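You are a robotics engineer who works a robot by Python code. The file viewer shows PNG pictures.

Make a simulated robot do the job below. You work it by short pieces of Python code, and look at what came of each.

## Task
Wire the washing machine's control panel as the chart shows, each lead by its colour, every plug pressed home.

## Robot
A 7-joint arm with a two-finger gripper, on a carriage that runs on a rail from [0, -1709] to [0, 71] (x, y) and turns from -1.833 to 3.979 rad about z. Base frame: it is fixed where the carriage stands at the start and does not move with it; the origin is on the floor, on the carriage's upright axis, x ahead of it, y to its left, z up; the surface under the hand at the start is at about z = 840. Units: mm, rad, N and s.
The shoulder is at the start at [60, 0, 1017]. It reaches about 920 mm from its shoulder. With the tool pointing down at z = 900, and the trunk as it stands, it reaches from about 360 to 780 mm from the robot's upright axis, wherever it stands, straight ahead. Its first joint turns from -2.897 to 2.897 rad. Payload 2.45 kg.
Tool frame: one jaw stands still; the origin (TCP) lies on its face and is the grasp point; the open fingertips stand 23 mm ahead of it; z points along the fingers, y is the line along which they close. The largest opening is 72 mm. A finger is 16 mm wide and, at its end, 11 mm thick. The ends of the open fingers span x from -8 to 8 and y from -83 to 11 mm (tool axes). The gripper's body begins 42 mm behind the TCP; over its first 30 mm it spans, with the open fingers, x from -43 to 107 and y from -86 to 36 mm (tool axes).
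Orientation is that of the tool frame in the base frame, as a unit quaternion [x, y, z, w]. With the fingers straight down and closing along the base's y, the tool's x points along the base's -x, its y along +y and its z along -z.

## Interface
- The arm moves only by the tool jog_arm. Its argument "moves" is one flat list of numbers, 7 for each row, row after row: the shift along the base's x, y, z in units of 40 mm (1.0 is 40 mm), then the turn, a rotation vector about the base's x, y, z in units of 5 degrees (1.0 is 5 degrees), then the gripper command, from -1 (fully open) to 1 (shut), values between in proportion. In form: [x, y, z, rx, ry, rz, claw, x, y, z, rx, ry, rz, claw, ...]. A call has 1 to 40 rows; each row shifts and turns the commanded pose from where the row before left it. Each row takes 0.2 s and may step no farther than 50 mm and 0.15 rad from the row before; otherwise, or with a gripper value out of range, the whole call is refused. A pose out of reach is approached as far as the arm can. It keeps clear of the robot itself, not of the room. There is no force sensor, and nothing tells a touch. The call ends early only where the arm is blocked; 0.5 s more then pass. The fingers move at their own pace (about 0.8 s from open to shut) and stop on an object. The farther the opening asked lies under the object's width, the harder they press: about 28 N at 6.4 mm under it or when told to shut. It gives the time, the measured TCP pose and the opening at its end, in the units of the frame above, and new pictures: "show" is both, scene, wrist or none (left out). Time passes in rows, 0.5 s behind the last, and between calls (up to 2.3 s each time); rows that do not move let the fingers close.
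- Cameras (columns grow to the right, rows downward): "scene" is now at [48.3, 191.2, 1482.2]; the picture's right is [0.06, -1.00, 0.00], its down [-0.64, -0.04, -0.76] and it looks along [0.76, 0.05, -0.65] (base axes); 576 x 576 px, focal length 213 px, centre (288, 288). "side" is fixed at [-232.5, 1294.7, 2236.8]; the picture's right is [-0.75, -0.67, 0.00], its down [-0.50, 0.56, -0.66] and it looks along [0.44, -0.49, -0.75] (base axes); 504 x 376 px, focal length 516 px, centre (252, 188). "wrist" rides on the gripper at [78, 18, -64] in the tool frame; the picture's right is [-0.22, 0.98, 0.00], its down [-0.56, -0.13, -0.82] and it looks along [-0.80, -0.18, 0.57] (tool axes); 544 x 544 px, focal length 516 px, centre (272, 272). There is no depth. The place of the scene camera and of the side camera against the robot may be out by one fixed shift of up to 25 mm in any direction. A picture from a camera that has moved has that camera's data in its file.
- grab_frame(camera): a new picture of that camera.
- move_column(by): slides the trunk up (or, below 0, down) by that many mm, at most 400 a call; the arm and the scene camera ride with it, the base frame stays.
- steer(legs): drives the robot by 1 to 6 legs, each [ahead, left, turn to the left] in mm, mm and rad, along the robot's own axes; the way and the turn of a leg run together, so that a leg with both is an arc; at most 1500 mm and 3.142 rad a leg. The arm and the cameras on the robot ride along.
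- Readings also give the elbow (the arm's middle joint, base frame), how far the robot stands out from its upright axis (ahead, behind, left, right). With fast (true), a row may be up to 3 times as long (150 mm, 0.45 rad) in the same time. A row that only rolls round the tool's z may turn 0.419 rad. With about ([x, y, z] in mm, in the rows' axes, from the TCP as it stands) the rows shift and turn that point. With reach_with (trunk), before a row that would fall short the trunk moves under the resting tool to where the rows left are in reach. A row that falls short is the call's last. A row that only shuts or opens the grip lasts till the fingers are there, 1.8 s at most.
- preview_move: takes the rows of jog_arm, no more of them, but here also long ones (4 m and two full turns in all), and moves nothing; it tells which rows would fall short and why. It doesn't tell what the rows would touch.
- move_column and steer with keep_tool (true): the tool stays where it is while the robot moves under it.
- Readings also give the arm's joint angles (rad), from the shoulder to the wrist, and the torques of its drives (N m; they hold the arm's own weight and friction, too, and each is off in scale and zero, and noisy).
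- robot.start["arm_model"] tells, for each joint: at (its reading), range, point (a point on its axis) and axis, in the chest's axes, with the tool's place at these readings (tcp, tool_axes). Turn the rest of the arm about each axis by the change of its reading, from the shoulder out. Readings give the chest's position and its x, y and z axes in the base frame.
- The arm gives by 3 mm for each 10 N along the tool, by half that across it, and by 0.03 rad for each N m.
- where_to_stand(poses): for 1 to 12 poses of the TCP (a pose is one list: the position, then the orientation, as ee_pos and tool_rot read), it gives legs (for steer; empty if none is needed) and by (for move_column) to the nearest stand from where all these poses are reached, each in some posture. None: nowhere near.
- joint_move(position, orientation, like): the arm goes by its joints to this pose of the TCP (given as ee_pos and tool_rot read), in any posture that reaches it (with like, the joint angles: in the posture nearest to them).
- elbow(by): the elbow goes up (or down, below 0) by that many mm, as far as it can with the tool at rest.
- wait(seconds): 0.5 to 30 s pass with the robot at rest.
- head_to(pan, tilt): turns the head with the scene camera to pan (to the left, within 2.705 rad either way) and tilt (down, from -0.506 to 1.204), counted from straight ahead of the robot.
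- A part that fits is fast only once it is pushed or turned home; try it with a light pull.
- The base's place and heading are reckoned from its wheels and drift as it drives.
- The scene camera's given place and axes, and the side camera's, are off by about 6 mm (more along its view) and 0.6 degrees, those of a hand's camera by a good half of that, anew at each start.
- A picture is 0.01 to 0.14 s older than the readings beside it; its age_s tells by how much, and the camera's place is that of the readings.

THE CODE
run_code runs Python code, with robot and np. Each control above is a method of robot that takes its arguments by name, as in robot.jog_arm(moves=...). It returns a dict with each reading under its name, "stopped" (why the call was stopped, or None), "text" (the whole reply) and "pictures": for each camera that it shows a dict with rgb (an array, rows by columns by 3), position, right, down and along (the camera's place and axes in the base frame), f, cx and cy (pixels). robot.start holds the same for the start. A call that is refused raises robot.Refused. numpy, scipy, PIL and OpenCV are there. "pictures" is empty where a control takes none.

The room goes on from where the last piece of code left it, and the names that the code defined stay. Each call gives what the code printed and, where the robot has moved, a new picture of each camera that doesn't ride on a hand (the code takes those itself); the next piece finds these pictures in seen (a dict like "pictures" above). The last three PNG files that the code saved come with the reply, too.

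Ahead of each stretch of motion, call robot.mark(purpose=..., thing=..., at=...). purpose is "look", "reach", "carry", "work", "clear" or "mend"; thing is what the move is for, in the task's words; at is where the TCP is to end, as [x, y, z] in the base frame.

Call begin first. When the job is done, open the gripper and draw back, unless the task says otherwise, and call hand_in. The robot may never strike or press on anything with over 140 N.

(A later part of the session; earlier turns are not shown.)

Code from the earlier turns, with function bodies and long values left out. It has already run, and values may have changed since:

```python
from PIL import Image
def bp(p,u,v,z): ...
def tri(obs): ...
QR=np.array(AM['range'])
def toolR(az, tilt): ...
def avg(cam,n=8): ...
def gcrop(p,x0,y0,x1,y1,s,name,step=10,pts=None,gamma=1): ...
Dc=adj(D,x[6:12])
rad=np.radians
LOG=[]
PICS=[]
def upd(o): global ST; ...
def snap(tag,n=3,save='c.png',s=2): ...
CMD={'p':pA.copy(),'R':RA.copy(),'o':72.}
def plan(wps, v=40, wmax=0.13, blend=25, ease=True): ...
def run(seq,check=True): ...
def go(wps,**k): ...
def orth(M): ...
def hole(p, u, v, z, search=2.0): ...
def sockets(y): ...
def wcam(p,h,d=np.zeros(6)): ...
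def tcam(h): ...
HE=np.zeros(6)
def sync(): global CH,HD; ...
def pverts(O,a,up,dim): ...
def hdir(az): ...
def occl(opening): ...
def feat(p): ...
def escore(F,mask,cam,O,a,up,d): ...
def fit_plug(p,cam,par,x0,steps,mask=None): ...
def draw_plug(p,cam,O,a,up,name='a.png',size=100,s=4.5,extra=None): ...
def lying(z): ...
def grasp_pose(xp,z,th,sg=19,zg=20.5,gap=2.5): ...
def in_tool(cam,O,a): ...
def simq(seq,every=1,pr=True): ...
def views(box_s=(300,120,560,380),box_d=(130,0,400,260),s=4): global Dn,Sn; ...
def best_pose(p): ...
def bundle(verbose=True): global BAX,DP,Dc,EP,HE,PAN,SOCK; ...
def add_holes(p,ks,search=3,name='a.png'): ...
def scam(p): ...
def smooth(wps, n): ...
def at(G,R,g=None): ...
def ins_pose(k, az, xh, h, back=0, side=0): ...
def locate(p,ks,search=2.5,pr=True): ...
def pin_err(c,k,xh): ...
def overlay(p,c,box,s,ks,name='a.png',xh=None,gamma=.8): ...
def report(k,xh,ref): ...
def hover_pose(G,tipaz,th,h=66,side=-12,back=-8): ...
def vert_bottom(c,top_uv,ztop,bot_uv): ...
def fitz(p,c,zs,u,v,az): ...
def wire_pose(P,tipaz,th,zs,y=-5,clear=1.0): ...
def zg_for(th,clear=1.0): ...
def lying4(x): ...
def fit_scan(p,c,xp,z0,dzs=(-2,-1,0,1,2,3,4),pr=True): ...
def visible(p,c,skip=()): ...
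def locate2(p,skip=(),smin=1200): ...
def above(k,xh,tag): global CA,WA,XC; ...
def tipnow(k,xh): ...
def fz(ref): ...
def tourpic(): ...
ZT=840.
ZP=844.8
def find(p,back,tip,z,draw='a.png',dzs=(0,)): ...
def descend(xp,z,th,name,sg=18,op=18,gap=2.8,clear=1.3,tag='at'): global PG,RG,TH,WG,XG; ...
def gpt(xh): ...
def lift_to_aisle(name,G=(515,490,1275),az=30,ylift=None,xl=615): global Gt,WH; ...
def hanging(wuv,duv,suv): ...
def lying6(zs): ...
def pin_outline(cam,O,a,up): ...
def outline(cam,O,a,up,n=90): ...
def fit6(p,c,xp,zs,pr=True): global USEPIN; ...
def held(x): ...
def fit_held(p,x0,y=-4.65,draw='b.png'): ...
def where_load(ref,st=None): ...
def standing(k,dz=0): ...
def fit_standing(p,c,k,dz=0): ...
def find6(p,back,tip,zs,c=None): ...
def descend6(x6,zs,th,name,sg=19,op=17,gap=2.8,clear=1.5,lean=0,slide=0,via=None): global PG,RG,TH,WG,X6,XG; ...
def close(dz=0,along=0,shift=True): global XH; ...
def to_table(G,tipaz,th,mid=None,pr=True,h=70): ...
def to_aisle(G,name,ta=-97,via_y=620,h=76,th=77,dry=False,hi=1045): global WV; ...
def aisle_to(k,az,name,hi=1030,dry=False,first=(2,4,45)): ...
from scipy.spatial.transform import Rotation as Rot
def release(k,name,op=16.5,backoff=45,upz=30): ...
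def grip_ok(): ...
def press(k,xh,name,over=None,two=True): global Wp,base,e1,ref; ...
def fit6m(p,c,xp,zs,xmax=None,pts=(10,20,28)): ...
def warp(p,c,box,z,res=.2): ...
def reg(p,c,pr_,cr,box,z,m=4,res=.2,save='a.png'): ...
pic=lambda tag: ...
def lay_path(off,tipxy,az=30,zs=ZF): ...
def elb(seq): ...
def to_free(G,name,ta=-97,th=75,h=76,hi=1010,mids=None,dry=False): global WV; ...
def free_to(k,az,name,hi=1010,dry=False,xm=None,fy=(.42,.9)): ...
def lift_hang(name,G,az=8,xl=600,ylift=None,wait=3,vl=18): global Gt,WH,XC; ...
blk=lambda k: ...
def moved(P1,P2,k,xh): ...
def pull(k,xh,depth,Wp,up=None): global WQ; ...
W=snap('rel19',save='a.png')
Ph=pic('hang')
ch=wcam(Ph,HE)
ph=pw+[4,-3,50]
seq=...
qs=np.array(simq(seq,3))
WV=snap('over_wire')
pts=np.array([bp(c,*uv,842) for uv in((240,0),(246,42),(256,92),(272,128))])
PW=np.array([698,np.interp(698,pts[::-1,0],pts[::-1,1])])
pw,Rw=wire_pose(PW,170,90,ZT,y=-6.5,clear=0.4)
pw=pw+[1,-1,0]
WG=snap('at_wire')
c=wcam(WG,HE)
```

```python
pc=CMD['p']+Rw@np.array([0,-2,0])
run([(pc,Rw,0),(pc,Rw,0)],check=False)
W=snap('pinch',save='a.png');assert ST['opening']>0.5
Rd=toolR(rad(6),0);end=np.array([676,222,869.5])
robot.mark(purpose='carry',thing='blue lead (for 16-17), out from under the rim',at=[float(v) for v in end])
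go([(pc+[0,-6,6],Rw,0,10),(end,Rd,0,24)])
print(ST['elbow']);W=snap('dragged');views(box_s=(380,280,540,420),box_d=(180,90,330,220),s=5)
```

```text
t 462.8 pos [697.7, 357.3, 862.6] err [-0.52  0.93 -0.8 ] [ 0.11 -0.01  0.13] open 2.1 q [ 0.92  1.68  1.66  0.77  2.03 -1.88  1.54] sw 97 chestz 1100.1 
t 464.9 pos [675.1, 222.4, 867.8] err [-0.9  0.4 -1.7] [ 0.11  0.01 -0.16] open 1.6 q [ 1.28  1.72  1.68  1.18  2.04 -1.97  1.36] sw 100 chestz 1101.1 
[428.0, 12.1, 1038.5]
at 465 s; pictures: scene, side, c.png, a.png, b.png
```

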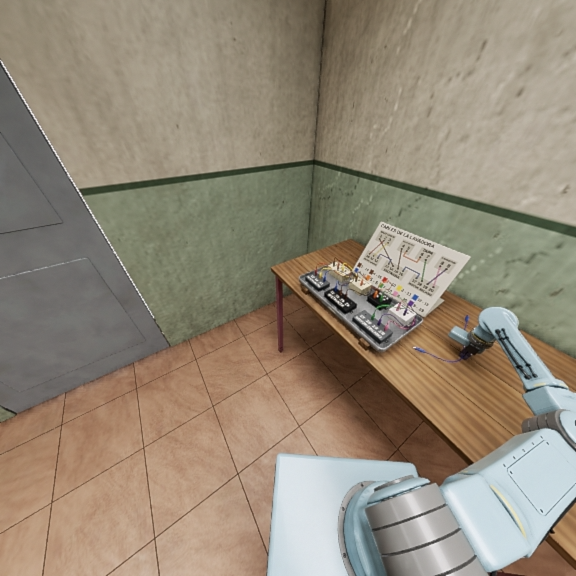

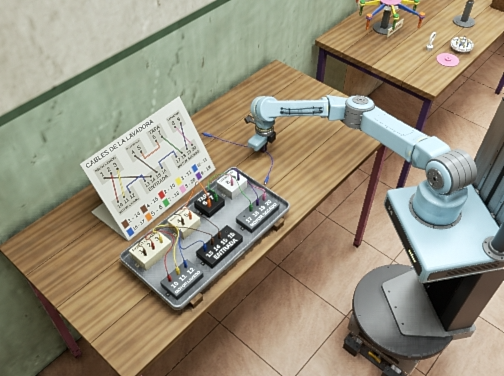

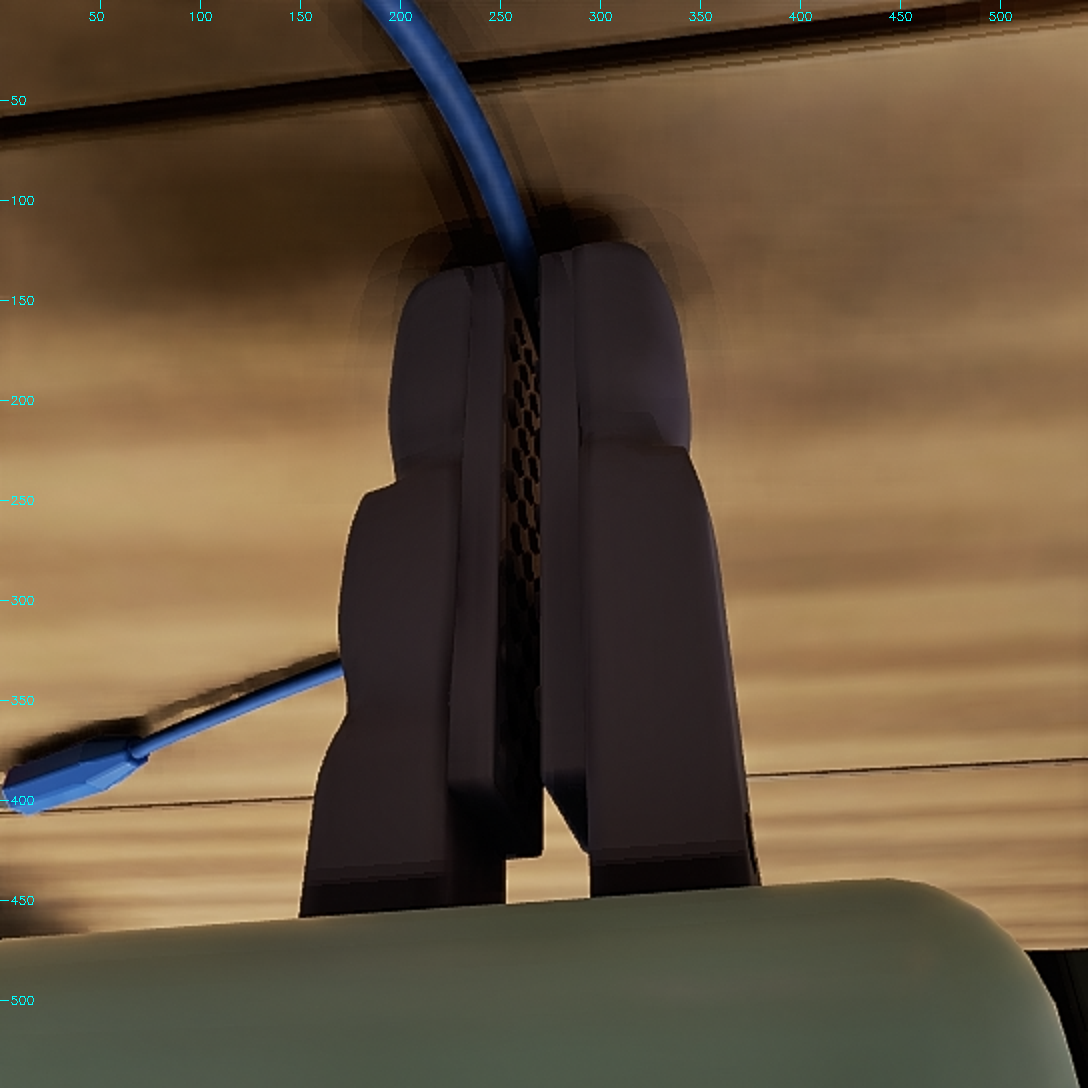

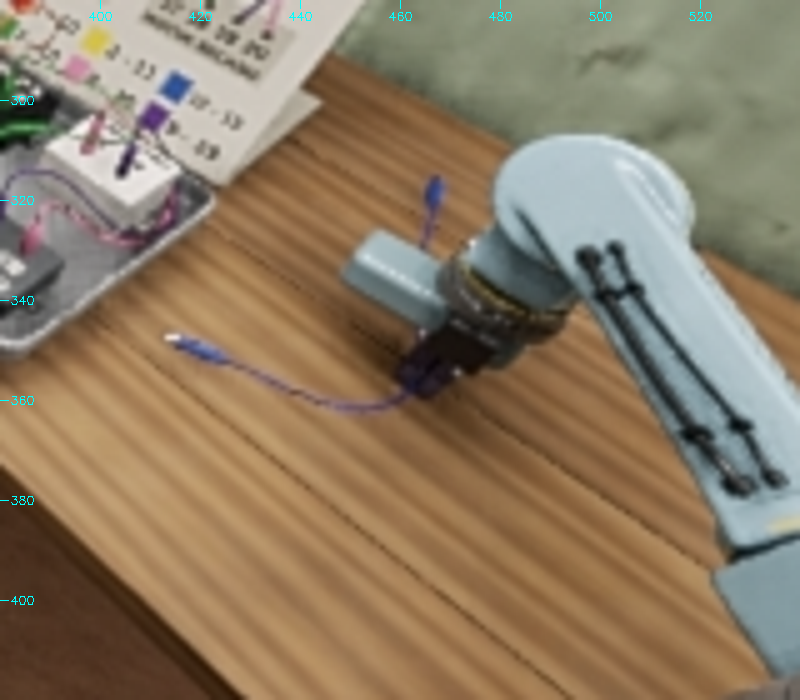

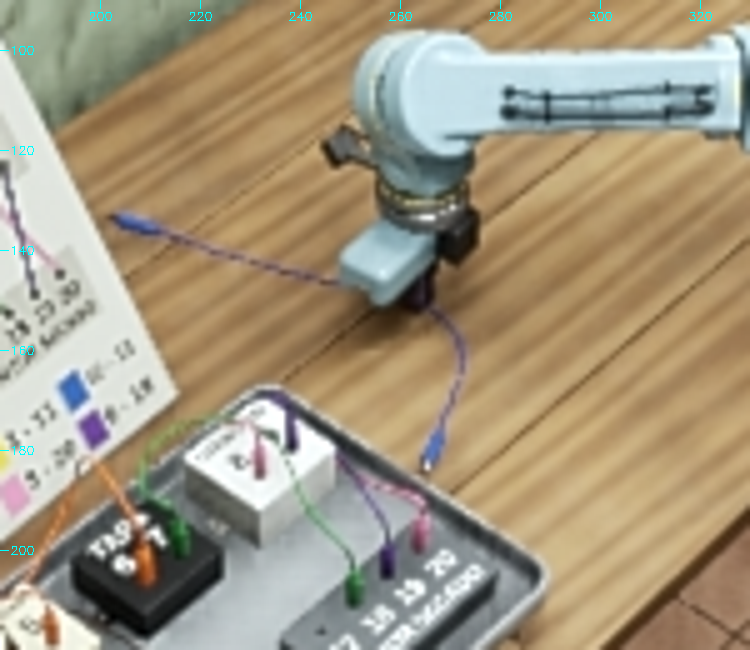

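```python
S2=scam(Sn);cw=wcam(W,HE)
B,e=tri([(S2,425.5+1.2,351.6+.5),(Dc,268.2,175.3),(cw,70,374)]);print(B,e)
B=bp(cw,70,374,845.5);Bs=bp(S2,425.5+1.2,351.6+.5,845.5);T=bp(S2,414.2+1.2,347.6+.5,845);Td=bp(Dc,265,183.6,845);print(B,Bs,T,Td,np.degrees(np.arctan2(*(T-Bs)[1::-1])))
ta=np.degrees(np.arctan2(*(T-Bs)[1::-1]));G=Bs+15*hdir(rad(ta))
ph,Rh=hover_pose([G[0],G[1],ZP],ta,70,h=70,side=-12,back=-18)
seq=plan([(CMD['p']+[0,0,.1],None,20,20),(CMD['p']+[-4,0,35],toolR(rad(2),0),20,30),(ph+[12,-12,22],toolR(rad(ta-180+10),rad(-16)),20),(ph,Rh,20,20)],v=40,wmax=.145)
qs=np.array(simq(seq,2));print(qs.min(0),qs.max(0),elb(seq)[:,2].min())
pg,Rg=grasp_pose([G[0]+19*np.cos(rad(ta)),G[1]+19*np.sin(rad(ta)),ta],845,rad(70))
qs=np.array(simq(seq+[(pg,Rg,17)],pr=False));print(qs[-1])
```

```text
[578.76 311.39 847.44] [array([0.4, 0.2]), array([0. , 0.3]), array([-3.2,  1.3])]
[575.64 312.02 845.5 ] [580.26 313.13 845.5 ] [561.01 347.34 845.  ] [563.21 347.   845.  ] 119.37013627882344
0 [674.45 222.   883.11] [ 1.28  1.71  1.69  1.19  2.06 -2.    1.4 ] 0.0 0.04 
2 [658.9  230.57 908.2 ] [ 1.29  1.68  1.71  1.24  2.17 -2.07  1.68] 0.0 0.16 
4 [637.37 244.66 914.29] [ 1.3   1.67  1.71  1.29  2.26 -2.07  1.98] 0.0 0.15 
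6 [615.84 258.74 920.38] [ 1.32  1.67  1.71  1.36  2.33 -2.04  2.27] 0.0 0.14 
8 [594.36 272.84 926.2 ] [ 1.35  1.67  1.71  1.44  2.36 -1.96  2.54] 0.0 0.13 
10 [582.48 284.72 904.42] [ 1.38  1.71  1.68  1.5   2.29 -1.81  2.65] 0.0 0.05 
[ 1.28  1.67  1.68  1.19  2.06 -2.07  1.4 ] [ 1.38  1.71  1.71  1.5   2.36 -1.81  2.65] 1048.8426021238015
[ 1.33  1.77  1.64  1.51  2.2  -1.73  2.66]
at 465 s; pictures: none, as the robot has not moved
```

```python
p0=CMD['p'].copy();R0_=CMD['R'].copy()
s0=[(p0+[0,0,-2],R0_,16),(p0+[0,-2,-1],R0_,20)]
keep=dict(CMD);CMD.update(p=s0[-1][0],o=20)
s1=plan([(p0+[-6,0,36],toolR(rad(0),0),20,30),(ph+[12,-12,22],toolR(rad(ta-180+10),rad(-16)),20),(ph,Rh,20,20)],v=40,wmax=.145);CMD.update(keep)
robot.mark(purpose='reach',thing='blue lead (for 16-17)',at=[float(v) for v in ph])
run(s0+s1);WV=snap('hover');print(ST['elbow']);views(box_s=(380,280,540,420),box_d=(180,90,330,220),s=5)
```

```text
t 468.0 pos [581.7, 285.0, 902.2] err [-0.78  0.28 -2.22] [0.16 0.19 0.01] open 19.8 q [ 1.39  1.59  1.52  1.51  2.34 -1.61  2.54] sw 88 chestz 1101.6 
[415.8, -27.6, 1090.7]
at 468 s; pictures: scene, side, c.png, a.png, b.png
```

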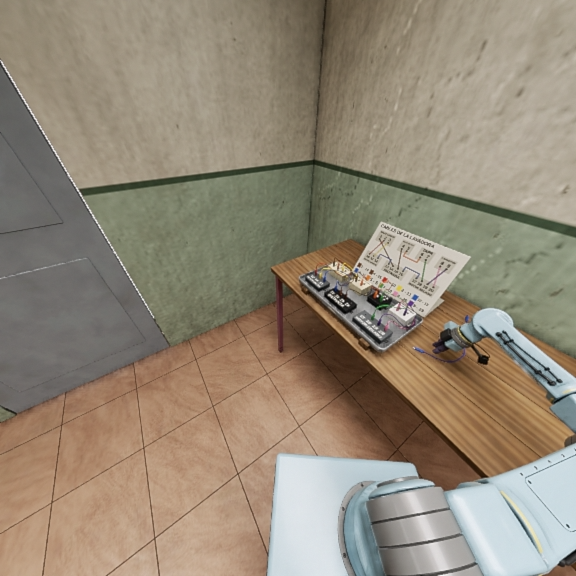

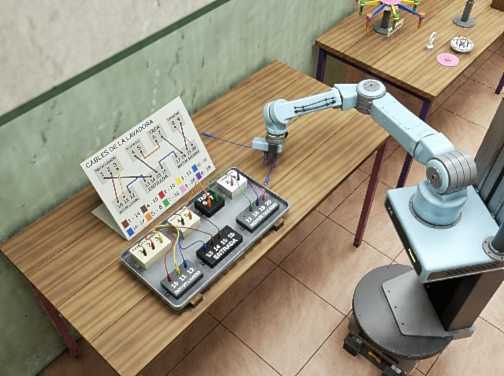

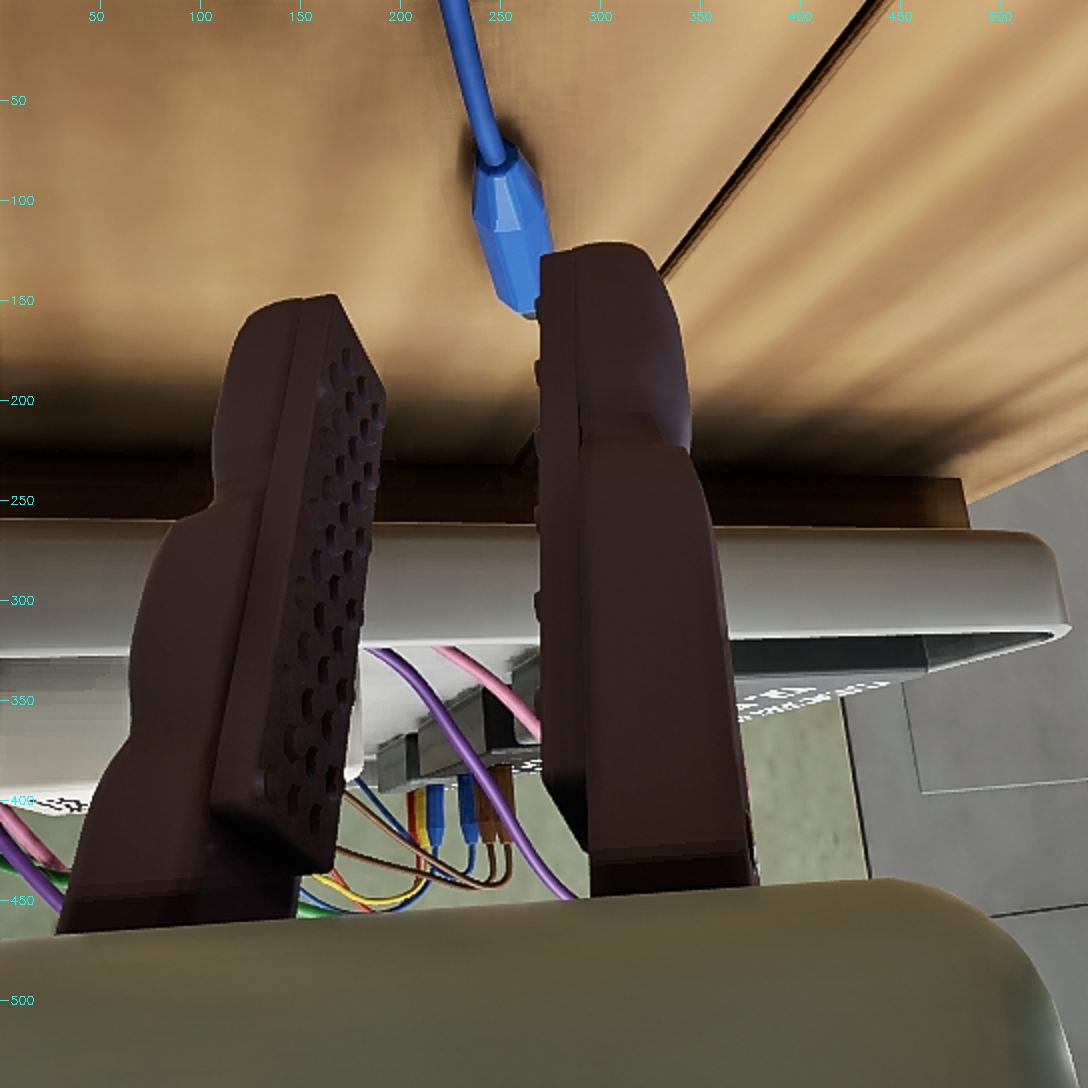

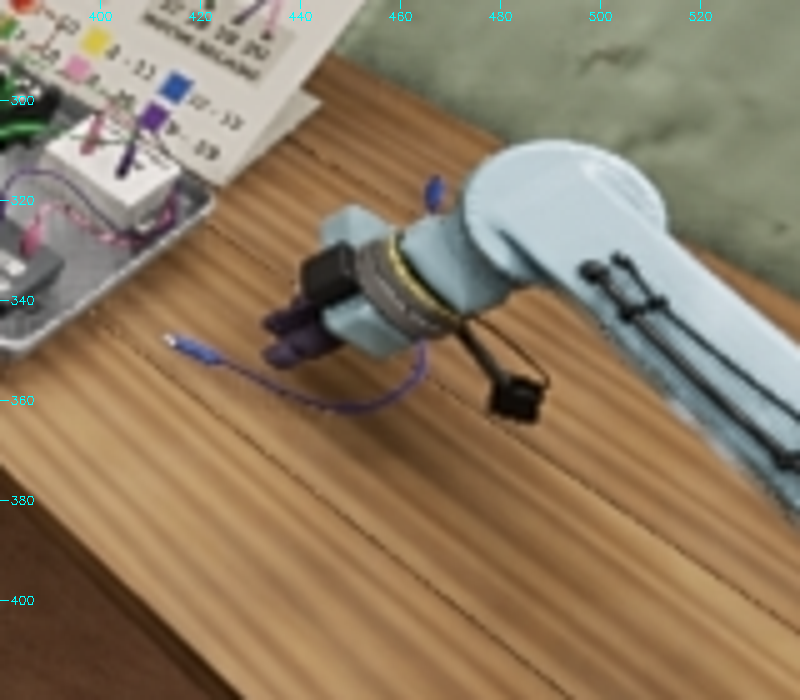

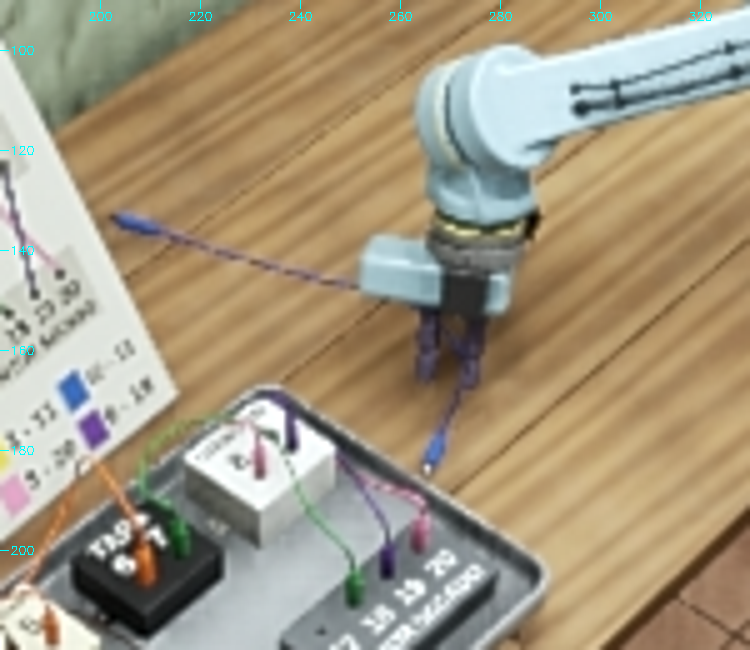

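```python
import inspect
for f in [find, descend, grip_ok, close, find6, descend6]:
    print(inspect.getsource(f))
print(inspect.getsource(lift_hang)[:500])
xp=find(WV,(247,80),(266,153),845.4,draw='c.png');print(xp)
```

```text
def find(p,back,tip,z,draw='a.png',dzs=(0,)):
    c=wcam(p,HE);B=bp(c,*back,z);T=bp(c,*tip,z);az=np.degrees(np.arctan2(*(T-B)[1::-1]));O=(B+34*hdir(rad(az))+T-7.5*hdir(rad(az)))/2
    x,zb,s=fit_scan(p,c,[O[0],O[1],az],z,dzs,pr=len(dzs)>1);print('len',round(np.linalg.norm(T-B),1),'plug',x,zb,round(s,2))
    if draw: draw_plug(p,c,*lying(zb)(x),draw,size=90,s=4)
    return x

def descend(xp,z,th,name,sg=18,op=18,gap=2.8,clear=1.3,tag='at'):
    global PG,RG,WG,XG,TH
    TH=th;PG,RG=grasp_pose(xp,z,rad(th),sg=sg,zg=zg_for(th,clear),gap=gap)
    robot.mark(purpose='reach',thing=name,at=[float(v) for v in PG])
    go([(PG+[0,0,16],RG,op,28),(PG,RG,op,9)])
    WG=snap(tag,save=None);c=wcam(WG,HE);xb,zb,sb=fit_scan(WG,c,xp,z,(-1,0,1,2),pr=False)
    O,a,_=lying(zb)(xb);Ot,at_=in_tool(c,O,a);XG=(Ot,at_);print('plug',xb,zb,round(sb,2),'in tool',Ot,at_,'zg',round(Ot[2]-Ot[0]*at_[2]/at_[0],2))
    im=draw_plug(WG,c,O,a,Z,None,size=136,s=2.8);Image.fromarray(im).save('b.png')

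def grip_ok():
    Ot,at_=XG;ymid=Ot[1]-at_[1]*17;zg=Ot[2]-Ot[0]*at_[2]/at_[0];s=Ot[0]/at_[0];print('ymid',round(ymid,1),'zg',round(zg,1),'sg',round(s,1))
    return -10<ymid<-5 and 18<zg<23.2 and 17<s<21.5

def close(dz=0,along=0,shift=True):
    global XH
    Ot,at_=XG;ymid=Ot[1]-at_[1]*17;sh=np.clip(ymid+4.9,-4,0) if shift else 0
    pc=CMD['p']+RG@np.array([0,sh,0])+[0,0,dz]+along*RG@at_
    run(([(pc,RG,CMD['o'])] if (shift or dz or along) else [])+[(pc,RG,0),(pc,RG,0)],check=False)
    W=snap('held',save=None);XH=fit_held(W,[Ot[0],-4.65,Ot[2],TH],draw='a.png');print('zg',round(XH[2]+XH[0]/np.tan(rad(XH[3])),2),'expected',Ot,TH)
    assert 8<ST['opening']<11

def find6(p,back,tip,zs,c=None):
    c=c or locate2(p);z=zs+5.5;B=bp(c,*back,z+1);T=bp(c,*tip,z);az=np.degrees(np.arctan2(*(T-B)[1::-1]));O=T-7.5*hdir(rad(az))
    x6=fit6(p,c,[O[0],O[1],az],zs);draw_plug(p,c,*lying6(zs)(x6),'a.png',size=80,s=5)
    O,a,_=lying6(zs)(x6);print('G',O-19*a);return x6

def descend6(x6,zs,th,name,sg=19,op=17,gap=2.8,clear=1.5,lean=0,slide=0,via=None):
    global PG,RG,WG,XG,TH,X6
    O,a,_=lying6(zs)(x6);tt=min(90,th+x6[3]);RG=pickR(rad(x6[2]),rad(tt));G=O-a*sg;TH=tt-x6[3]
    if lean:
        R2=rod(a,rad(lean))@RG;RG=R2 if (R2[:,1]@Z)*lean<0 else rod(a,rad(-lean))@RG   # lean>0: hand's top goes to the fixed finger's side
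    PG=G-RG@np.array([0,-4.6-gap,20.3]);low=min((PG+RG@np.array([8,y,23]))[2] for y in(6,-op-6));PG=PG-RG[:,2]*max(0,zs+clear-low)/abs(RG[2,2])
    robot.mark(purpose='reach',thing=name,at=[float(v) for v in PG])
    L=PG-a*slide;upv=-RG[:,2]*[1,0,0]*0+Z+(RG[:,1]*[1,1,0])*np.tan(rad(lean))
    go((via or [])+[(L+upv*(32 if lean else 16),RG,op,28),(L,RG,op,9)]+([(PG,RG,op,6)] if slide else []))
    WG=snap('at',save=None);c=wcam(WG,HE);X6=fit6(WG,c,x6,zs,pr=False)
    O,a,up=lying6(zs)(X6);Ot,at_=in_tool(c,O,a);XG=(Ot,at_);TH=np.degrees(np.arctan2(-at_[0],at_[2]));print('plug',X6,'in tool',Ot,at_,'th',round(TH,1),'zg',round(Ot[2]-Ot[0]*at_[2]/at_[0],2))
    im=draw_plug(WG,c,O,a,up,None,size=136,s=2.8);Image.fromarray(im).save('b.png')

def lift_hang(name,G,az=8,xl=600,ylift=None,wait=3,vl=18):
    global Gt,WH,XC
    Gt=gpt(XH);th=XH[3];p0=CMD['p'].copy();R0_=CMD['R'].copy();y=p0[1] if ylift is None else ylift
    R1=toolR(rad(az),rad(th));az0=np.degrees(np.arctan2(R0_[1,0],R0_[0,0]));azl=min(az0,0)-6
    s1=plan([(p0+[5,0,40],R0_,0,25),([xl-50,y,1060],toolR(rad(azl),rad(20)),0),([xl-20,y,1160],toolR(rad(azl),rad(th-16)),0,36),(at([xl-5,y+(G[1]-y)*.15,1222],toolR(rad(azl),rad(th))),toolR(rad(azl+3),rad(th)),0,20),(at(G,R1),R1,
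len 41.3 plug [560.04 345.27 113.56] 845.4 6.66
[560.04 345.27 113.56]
at 468 s; pictures: c.png
```

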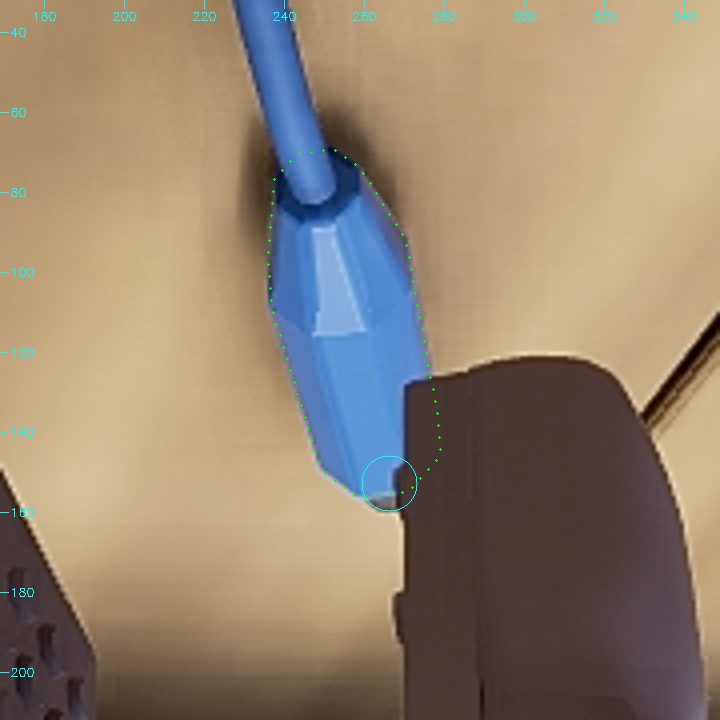

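```python
Image.fromarray(WV['rgb']).resize((816,816)).save('a.png')
PG_,RG_=grasp_pose(xp,845.3,rad(70),sg=19.5,zg=zg_for(70,1.3),gap=2.8)
print(PG_,np.degrees(np.arctan2(RG_[1,0],RG_[0,0])))
s=plan([(PG_+[0,0,16],RG_,17,28),(PG_,RG_,17,9)]);simq(s)
views(box_s=(250,200,460,400),box_d=(160,120,380,320),s=4)
```

```text
[564.15 317.59 865.95] -66.44300504564096
0 [577.59 293.49 898.42] [ 1.38  1.6   1.51  1.52  2.32 -1.58  2.57] 0.0 0.03 
1 [567.8  311.04 886.42] [ 1.36  1.61  1.5   1.55  2.26 -1.53  2.65] 0.0 0.08 
2 [564.15 317.59 877.23] [ 1.35  1.63  1.49  1.56  2.22 -1.5   2.68] 0.0 0.03 
3 [564.15 317.59 869.71] [ 1.35  1.64  1.48  1.56  2.21 -1.49  2.67] 0.0 0.01 
4 [564.15 317.59 865.95] [ 1.35  1.64  1.48  1.56  2.21 -1.49  2.67] 0.0 0.01
at 468 s; pictures: a.png, b.png
```

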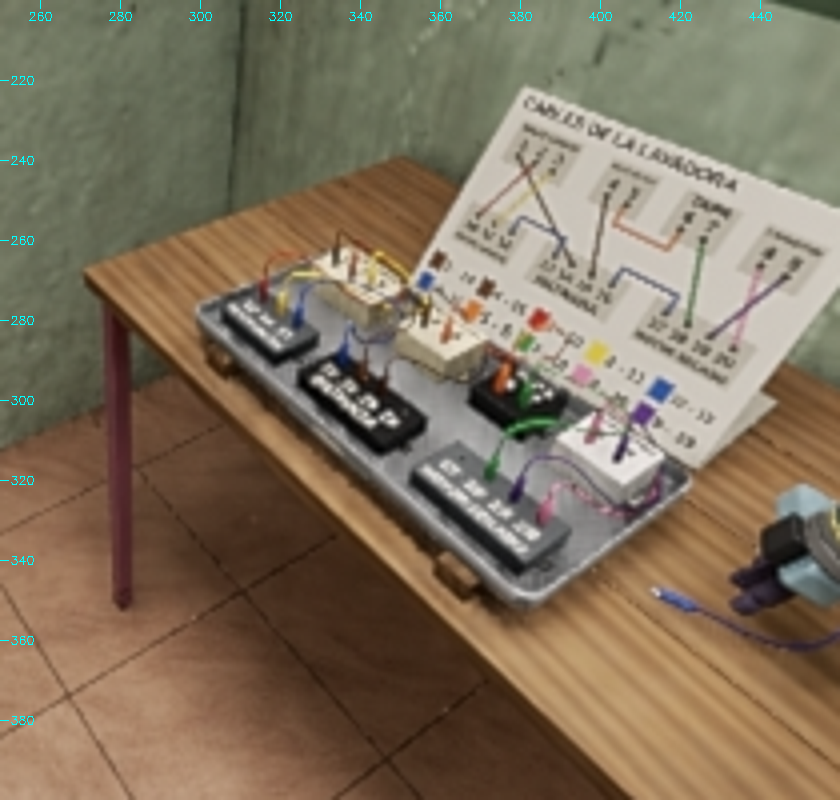

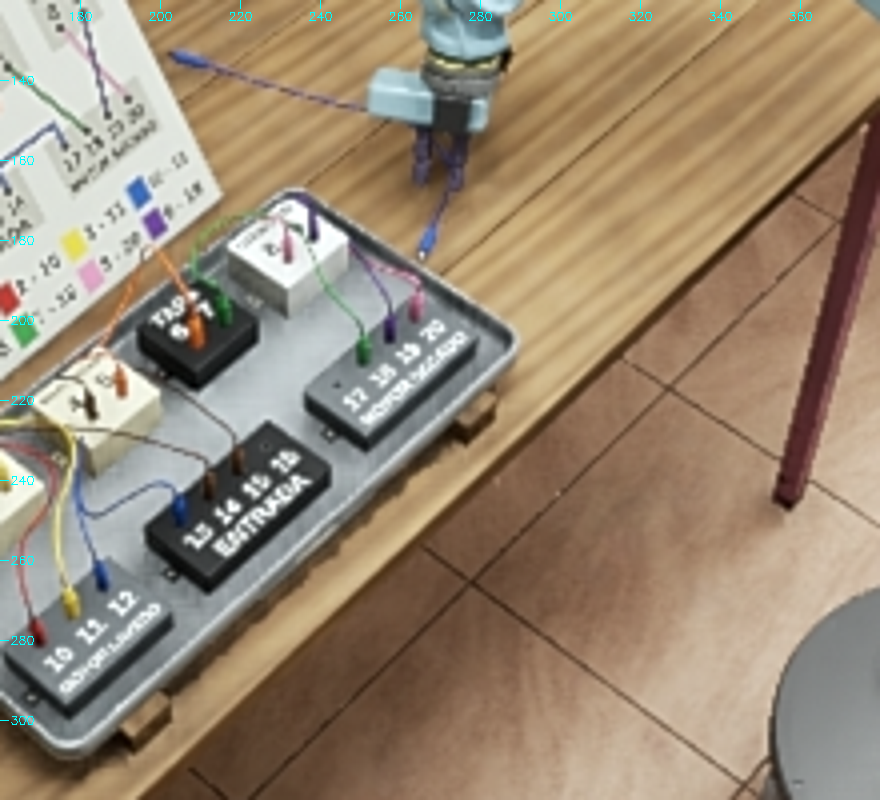

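```python
descend(xp,845.3,70,'blue lead (for 16-17)',sg=19.5,op=17)
if grip_ok(): close()
```

```text
t 469.4 pos [562.0, 319.1, 863.9] err [-2.15  1.51 -2.05] [ 0.33 -0.52 -0.04] open 16.8 q [ 1.36  1.66  1.48  1.57  2.17 -1.48  2.68] sw 89 chestz 1109.0 
plug [560.44 344.89 113.8 ] 845.3 6.45 in tool [-16.02  -8.86  26.1 ] [-0.94  0.01  0.34] zg 20.23
ymid -8.9 zg 20.2 sg 17.1
t 470.7 pos [567.4, 319.9, 865.8] err [-0.41  0.71 -0.15] [ 0.41 -0.44  0.06] open 8.8 q [ 1.35  1.66  1.48  1.55  2.18 -1.48  2.66] sw 89 chestz 1109.1 
held [-15.9   -4.65  28.64  69.83   3.02] [5.7, 5.52, 5.52, 5.52, 5.44, 5.2, 5.12]
zg 22.8 expected [-16.02  -8.86  26.1 ] 70
at 471 s; pictures: scene, side, b.png, a.png
```

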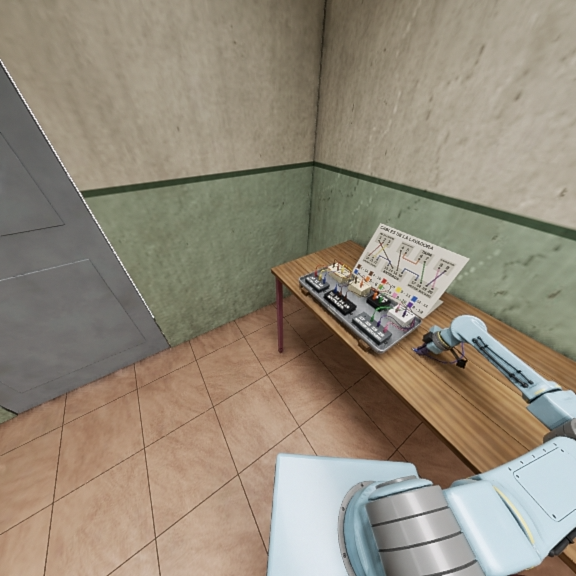

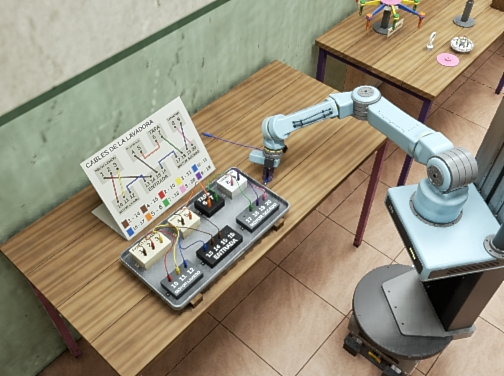

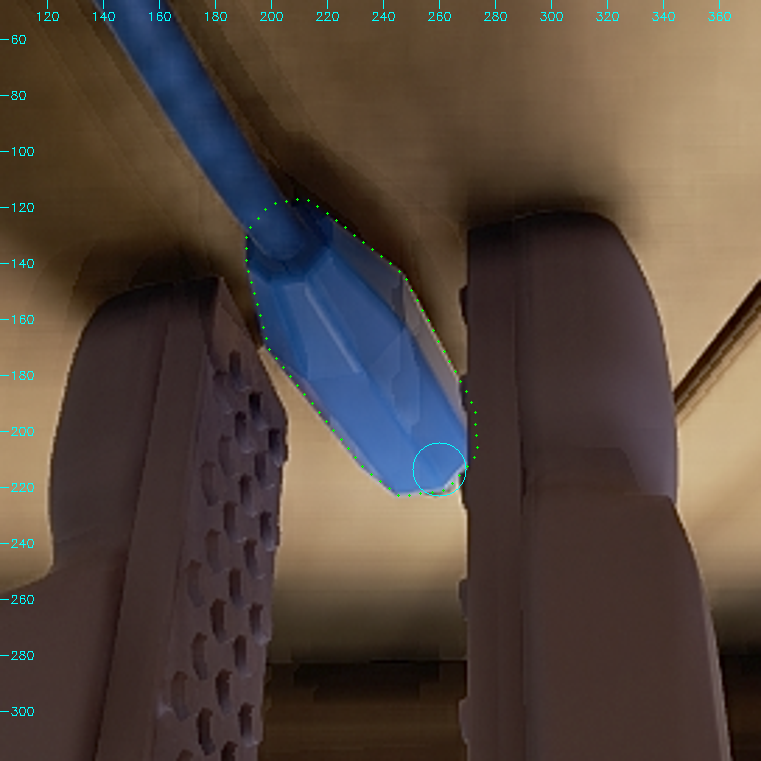

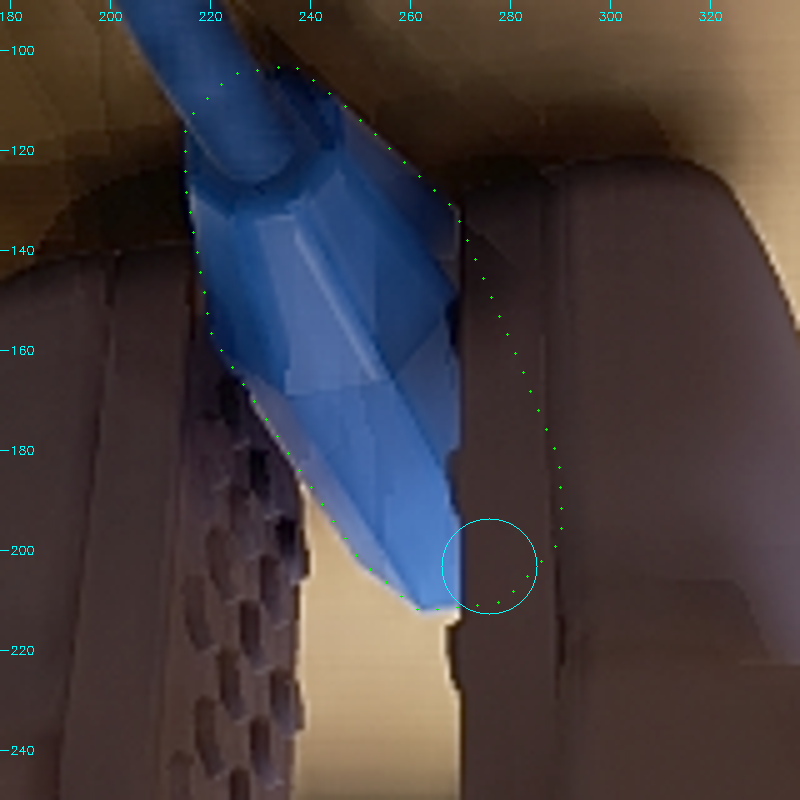

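```python
hs=[(i,p) for i,p in enumerate(PICS) if p['tag']=='held']
print([(i,p['st']['opening'],round(p['st']['t'])) for i,p in hs])
ims=[]
for i,p in hs[-12:]:
    im=Image.fromarray(p['rgb'][70:270,170:330]).resize((240,300));ims.append(np.array(im))
while len(ims)%6: ims.append(ims[0]*0)
Image.fromarray(np.vstack([np.hstack(ims[i:i+6]) for i in range(0,len(ims),6)])).save('c.png')
print([ (i,p['tag']) for i,p in enumerate(PICS) if p['tag'].startswith('pressed')])
```

```text
[(35, 9.0, 86), (43, 9.1, 118), (51, 8.7, 143), (59, 9.1, 180), (66, 8.9, 195), (75, 9.1, 226), (85, 8.8, 243), (96, 8.9, 280), (103, 8.9, 295), (112, 9.3, 328), (119, 8.9, 341), (127, 9.1, 368), (135, 8.9, 382), (144, 8.8, 410), (153, 8.5, 426), (161, 9.3, 450), (172, 8.8, 471)]
[(27, 'pressed14'), (38, 'pressed2'), (45, 'pressed10'), (46, 'pressed10b'), (55, 'pressed3'), (61, 'pressed11'), (70, 'pressed4'), (77, 'pressed15'), (78, 'pressed15'), (80, 'pressed15'), (89, 'pressed13'), (98, 'pressed12'), (107, 'pressed5'), (114, 'pressed6'), (122, 'pressed8'), (129, 'pressed20'), (138, 'pressed7'), (146, 'pressed18'), (148, 'pressed18'), (156, 'pressed9'), (163, 'pressed19')]
at 471 s; pictures: c.png
```

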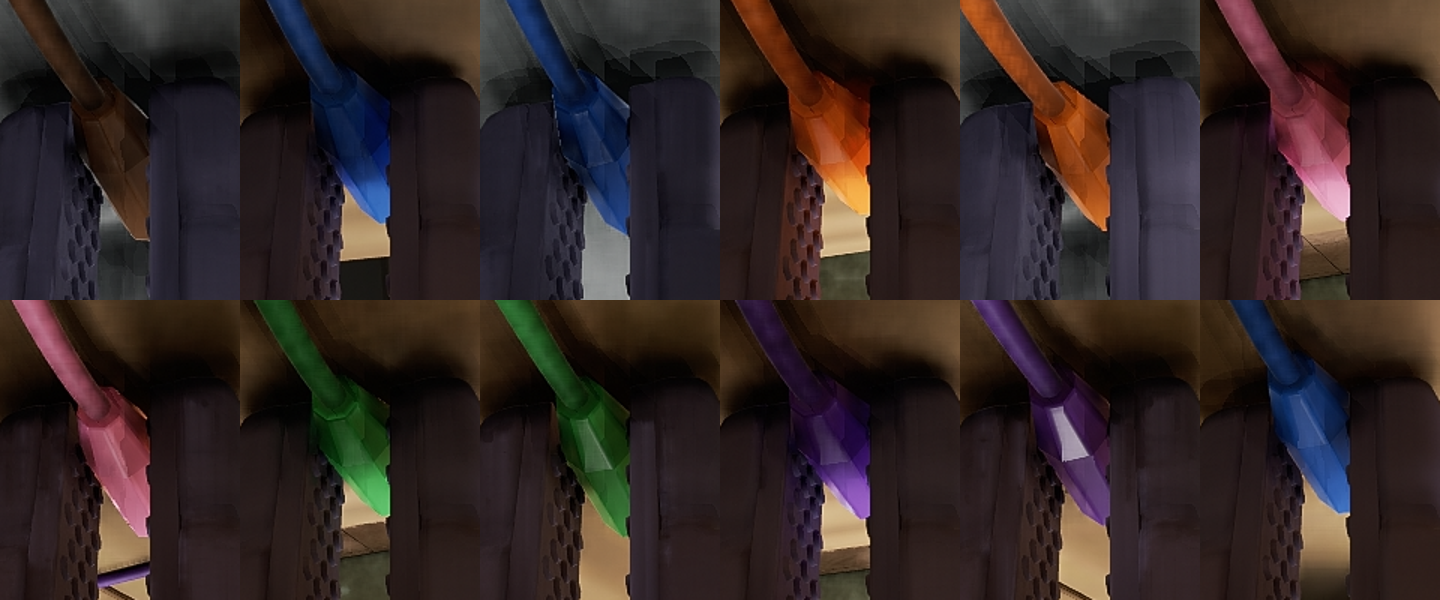

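```python
import io,contextlib
for i,p in hs[-12:]:
    with contextlib.redirect_stdout(io.StringIO()):
        x=fit_held(p,[-17,-4.65,27,70],draw=None)
    print(i,x,'zg',round(x[2]+x[0]/np.tan(rad(x[3])),1),'sg',round(-x[0]/np.sin(rad(x[3])),1))
```

```text
75 [-19.17  -4.65  25.54  72.65   8.8 ] zg 19.5 sg 20.1
85 [-16.62  -4.65  27.12  70.08  -0.49] zg 21.1 sg 17.7
96 [-17.32  -4.65  25.9   71.49 -21.92] zg 20.1 sg 18.3
103 [-14.55  -4.65  27.65  64.13   5.74] zg 20.6 sg 16.2
112 [-17.41  -4.65  26.41  68.02  11.54] zg 19.4 sg 18.8
119 [-16.09  -4.65  27.7   66.23   4.17] zg 20.6 sg 17.6
127 [-18.6   -4.65  26.16  69.25  13.52] zg 19.1 sg 19.9
135 [-18.16  -4.65  29.99  65.29   4.49] zg 21.6 sg 20.0
144 [-15.87  -4.65  24.86  69.4  -19.57] zg 18.9 sg 17.0
153 [-14.32  -4.65  26.62  65.49  13.43] zg 20.1 sg 15.7
161 [-16.68  -4.65  26.85  70.24  -5.63] zg 20.9 sg 17.7
172 [-15.7   -4.65  28.53  69.55  -3.15] zg 22.7 sg 16.8
at 471 s; pictures: none, as the robot has not moved
```

```python
R=CMD['R'];a_w=R@np.array([-.94,0,.342]);p0=CMD['p'].copy()
pn=p0-a_w*2.5+[0,0,-1.9]
robot.mark(purpose='mend',thing='blue lead (for 16-17)',at=[float(v) for v in pn])
run([(p0,R,14),(p0+R[:,1]*1.0,R,14),(pn+R[:,1]*1.0,R,14),(pn,R,14),(pn,R,0),(pn,R,0)],check=False)
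W=snap('held',save=None);XH=fit_held(W,[-18,-4.65,27.5,70],draw='a.png');print('zg',round(XH[2]+XH[0]/np.tan(rad(XH[3])),2),'sg',-XH[0]/np.sin(rad(XH[3])))
```

```text
t 472.8 pos [567.1, 319.1, 864.5] err [-1.71  2.21  0.45] [0.43 0.22 0.17] open 8.8 q [ 1.35  1.66  1.48  1.54  2.19 -1.48  2.65] sw 89 chestz 1109.0 
held [-16.76  -4.65  26.65  69.61  12.12] [4.68, 4.66, 4.66, 4.65, 4.54, 4.37, 4.27]
zg 20.42 sg 17.88146567344773
at 473 s; pictures: scene, side, a.png
```

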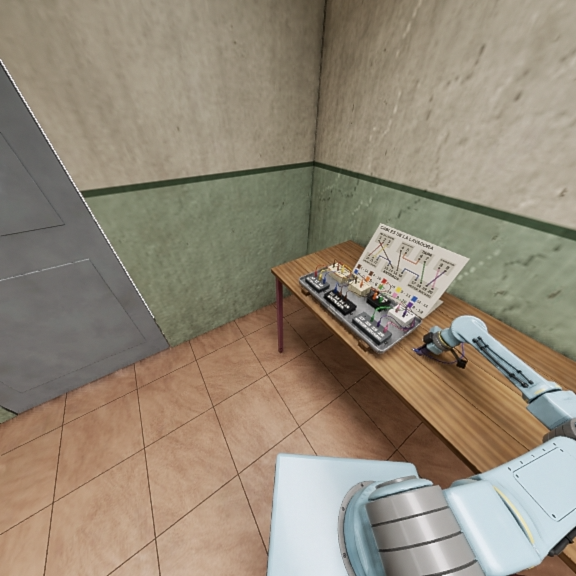

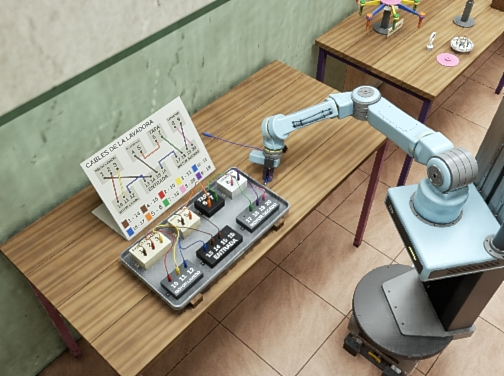

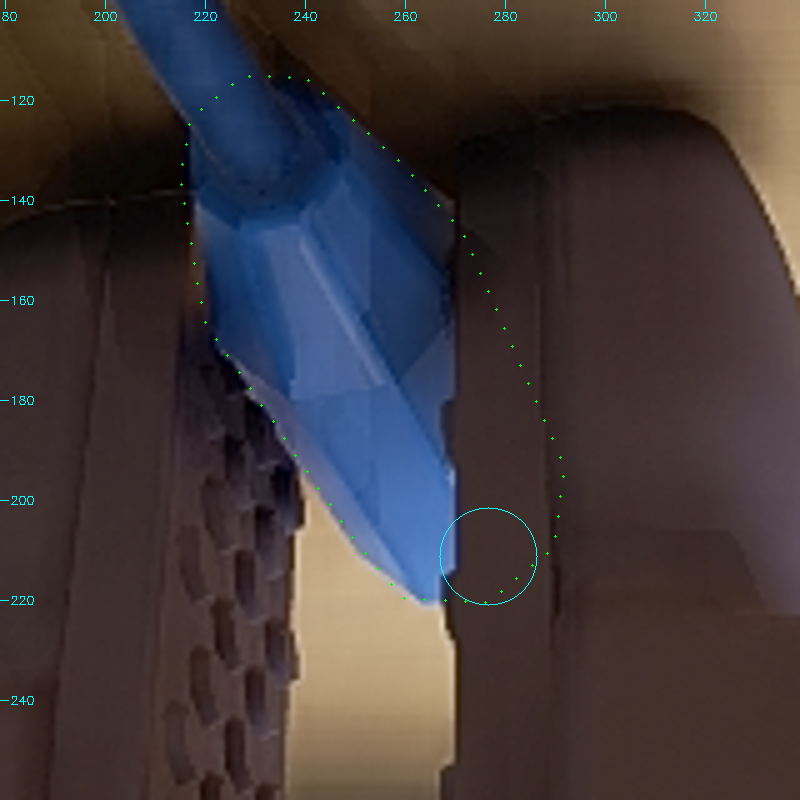

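```python
Gt=gpt(XH);th=XH[3];p0=CMD['p'].copy();R0_=CMD['R'].copy()
G=[530,225,1240];R1=toolR(rad(4),rad(th))
s1=plan([(p0+[3,-6,40],R0_,0,25),([590,280,1050],toolR(rad(-48),rad(18)),0),([580,252,1155],toolR(rad(-24),rad(th-20)),0,36),(at([562,236,1222],toolR(rad(-6),rad(th))),toolR(rad(-6),rad(th)),0,20),(at(G,R1),R1,0,14)],v=44,wmax=.14)
qs=simq(s1);print(elb(s1).round())
```

```text
0 [569.73 315.06 876.26] [ 1.35  1.64  1.49  1.55  2.21 -1.5   2.67] 0.0 0.02 
1 [571.56 311.4  900.69] [ 1.36  1.61  1.51  1.55  2.26 -1.54  2.68] 0.0 0.05 
2 [574.77 305.86 927.81] [ 1.34  1.57  1.55  1.57  2.26 -1.66  2.74] 0.0 0.12 
3 [578.21 300.03 955.37] [ 1.32  1.52  1.59  1.58  2.26 -1.81  2.79] 0.0 0.14 
4 [581.64 294.2  982.93] [ 1.3   1.48  1.62  1.58  2.27 -1.95  2.83] 0.0 0.15 
5 [ 585.08  288.36 1010.48] [ 1.28  1.45  1.65  1.59  2.29 -2.1   2.88] 0.0 0.15 
6 [ 588.51  282.53 1038.04] [ 1.26  1.42  1.68  1.6   2.32 -2.26  2.92] 0.0 0.16 
7 [ 588.86  276.81 1061.95] [ 1.26  1.39  1.7   1.64  2.31 -2.37  2.94] 0.0 0.11 
8 [ 586.85  271.18 1083.08] [ 1.28  1.37  1.73  1.7   2.27 -2.44  2.93] 0.0 0.07 
9 [ 584.84  265.55 1104.2 ] [ 1.29  1.36  1.75  1.77  2.23 -2.5   2.9 ] 0.0 0.06 
10 [ 582.83  259.91 1125.32] [ 1.31  1.34  1.78  1.83  2.17 -2.54  2.86] 0.0 0.06 
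11 [ 580.81  254.28 1146.45] [ 1.34  1.33  1.8   1.89  2.1  -2.56  2.8 ] 0.0 0.07 
12 [ 574.8   249.42 1165.27] [ 1.37  1.32  1.83  1.96  2.01 -2.54  2.72] 0.0 0.09 
13 [ 566.07  245.09 1182.51] [ 1.41  1.31  1.86  2.04  1.91 -2.49  2.64] 0.0 0.09 
14 [ 557.34  240.75 1199.76] [ 1.45  1.3   1.89  2.1   1.81 -2.43  2.55] 0.0 0.1 
15 [ 548.6   236.42 1217.01] [ 1.49  1.29  1.92  2.16  1.7  -2.35  2.44] 0.0 0.11 
16 [ 539.15  231.85 1231.03] [ 1.54  1.27  1.95  2.21  1.62 -2.25  2.34] 0.0 0.1 
17 [ 527.98  226.72 1237.47] [ 1.59  1.26  1.99  2.25  1.59 -2.15  2.26] 0.0 0.1 
18 [ 516.81  221.59 1243.9 ] [ 1.64  1.25  2.02  2.28  1.57 -2.04  2.18] 0.0 0.11 
19 [ 511.23  219.03 1247.12] [ 1.67  1.24  2.04  2.3   1.57 -1.99  2.14] 0.0 0.05 
[[ 421.  -17. 1077.]
 [ 421.  -20. 1091.]
 [ 423.  -14. 1111.]
 [ 425.   -5. 1129.]
 [ 427.    3. 1146.]
 [ 427.   12. 1162.]
 [ 427.   20. 1175.]
 [ 426.   21. 1186.]
 [ 423.   15. 1195.]
 [ 419.    9. 1202.]
 [ 415.    2. 1209.]
 [ 411.   -6. 1214.]
 [ 405.  -18. 1220.]
 [ 398.  -32. 1225.]
 [ 391.  -46. 1231.]
 [ 382.  -60. 1236.]
 [ 371.  -76. 1241.]
 [ 359.  -91. 1248.]
 [ 345. -107. 1254.]
 [ 338. -115. 1257.]]
at 473 s; pictures: none, as the robot has not moved
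```

```python
s1=plan([(p0+[3,-6,40],R0_,0,25),([590,280,1050],toolR(rad(-38),rad(18)),0),([580,252,1155],toolR(rad(-16),rad(th-20)),0,36),(at([562,236,1222],toolR(rad(-3),rad(th))),toolR(rad(-3),rad(th)),0,20),(at(G,R1),R1,0,14)],v=44,wmax=.14)
qs=np.array(simq(s1,pr=False));print(len(s1),qs.min(0).round(2),qs.max(0).round(2),QR)
assert qs[:,4].max()<2.86 and qs[:,6].max()<2.9 and qs[:,3].max()<2.55
robot.mark(purpose='carry',thing='blue lead (for 16-17)',at=[float(v) for v in s1[-1][0]])
run(s1);upd(robot.wait(seconds=3));print(ST['elbow'])
WH=snap('hang',n=1);XC=fit_held(WH,XH,draw=None)
views(box_s=(380,200,560,400),box_d=(220,40,360,200),s=5)
```

```text
21 [ 1.28  1.24  1.49  1.55  1.56 -2.36  2.14] [ 1.67  1.64  2.04  2.3   2.26 -1.5   2.73] [[-2.86  2.86]
 [-1.47  2.06]
 [-2.57  2.57]
 [ 0.03  2.57]
 [-2.86  2.86]
 [-2.86  2.86]
 [-3.    3.  ]]
t 478.1 pos [509.9, 220.0, 1245.0] err [-1.33  0.97 -2.12] [-0.02  0.07  0.04] open 8.8 q [ 1.73  1.12  1.98  2.29  1.53 -1.82  2.13] sw 80 chestz 1100.6 
[311.0, -114.3, 1291.0]
held [-16.89  -4.65  26.92  69.55  -3.15] [4.83, 4.66, 4.66, 4.59, 4.5, 4.28, 4.18]
at 481 s; pictures: scene, side, c.png, a.png, b.png
```

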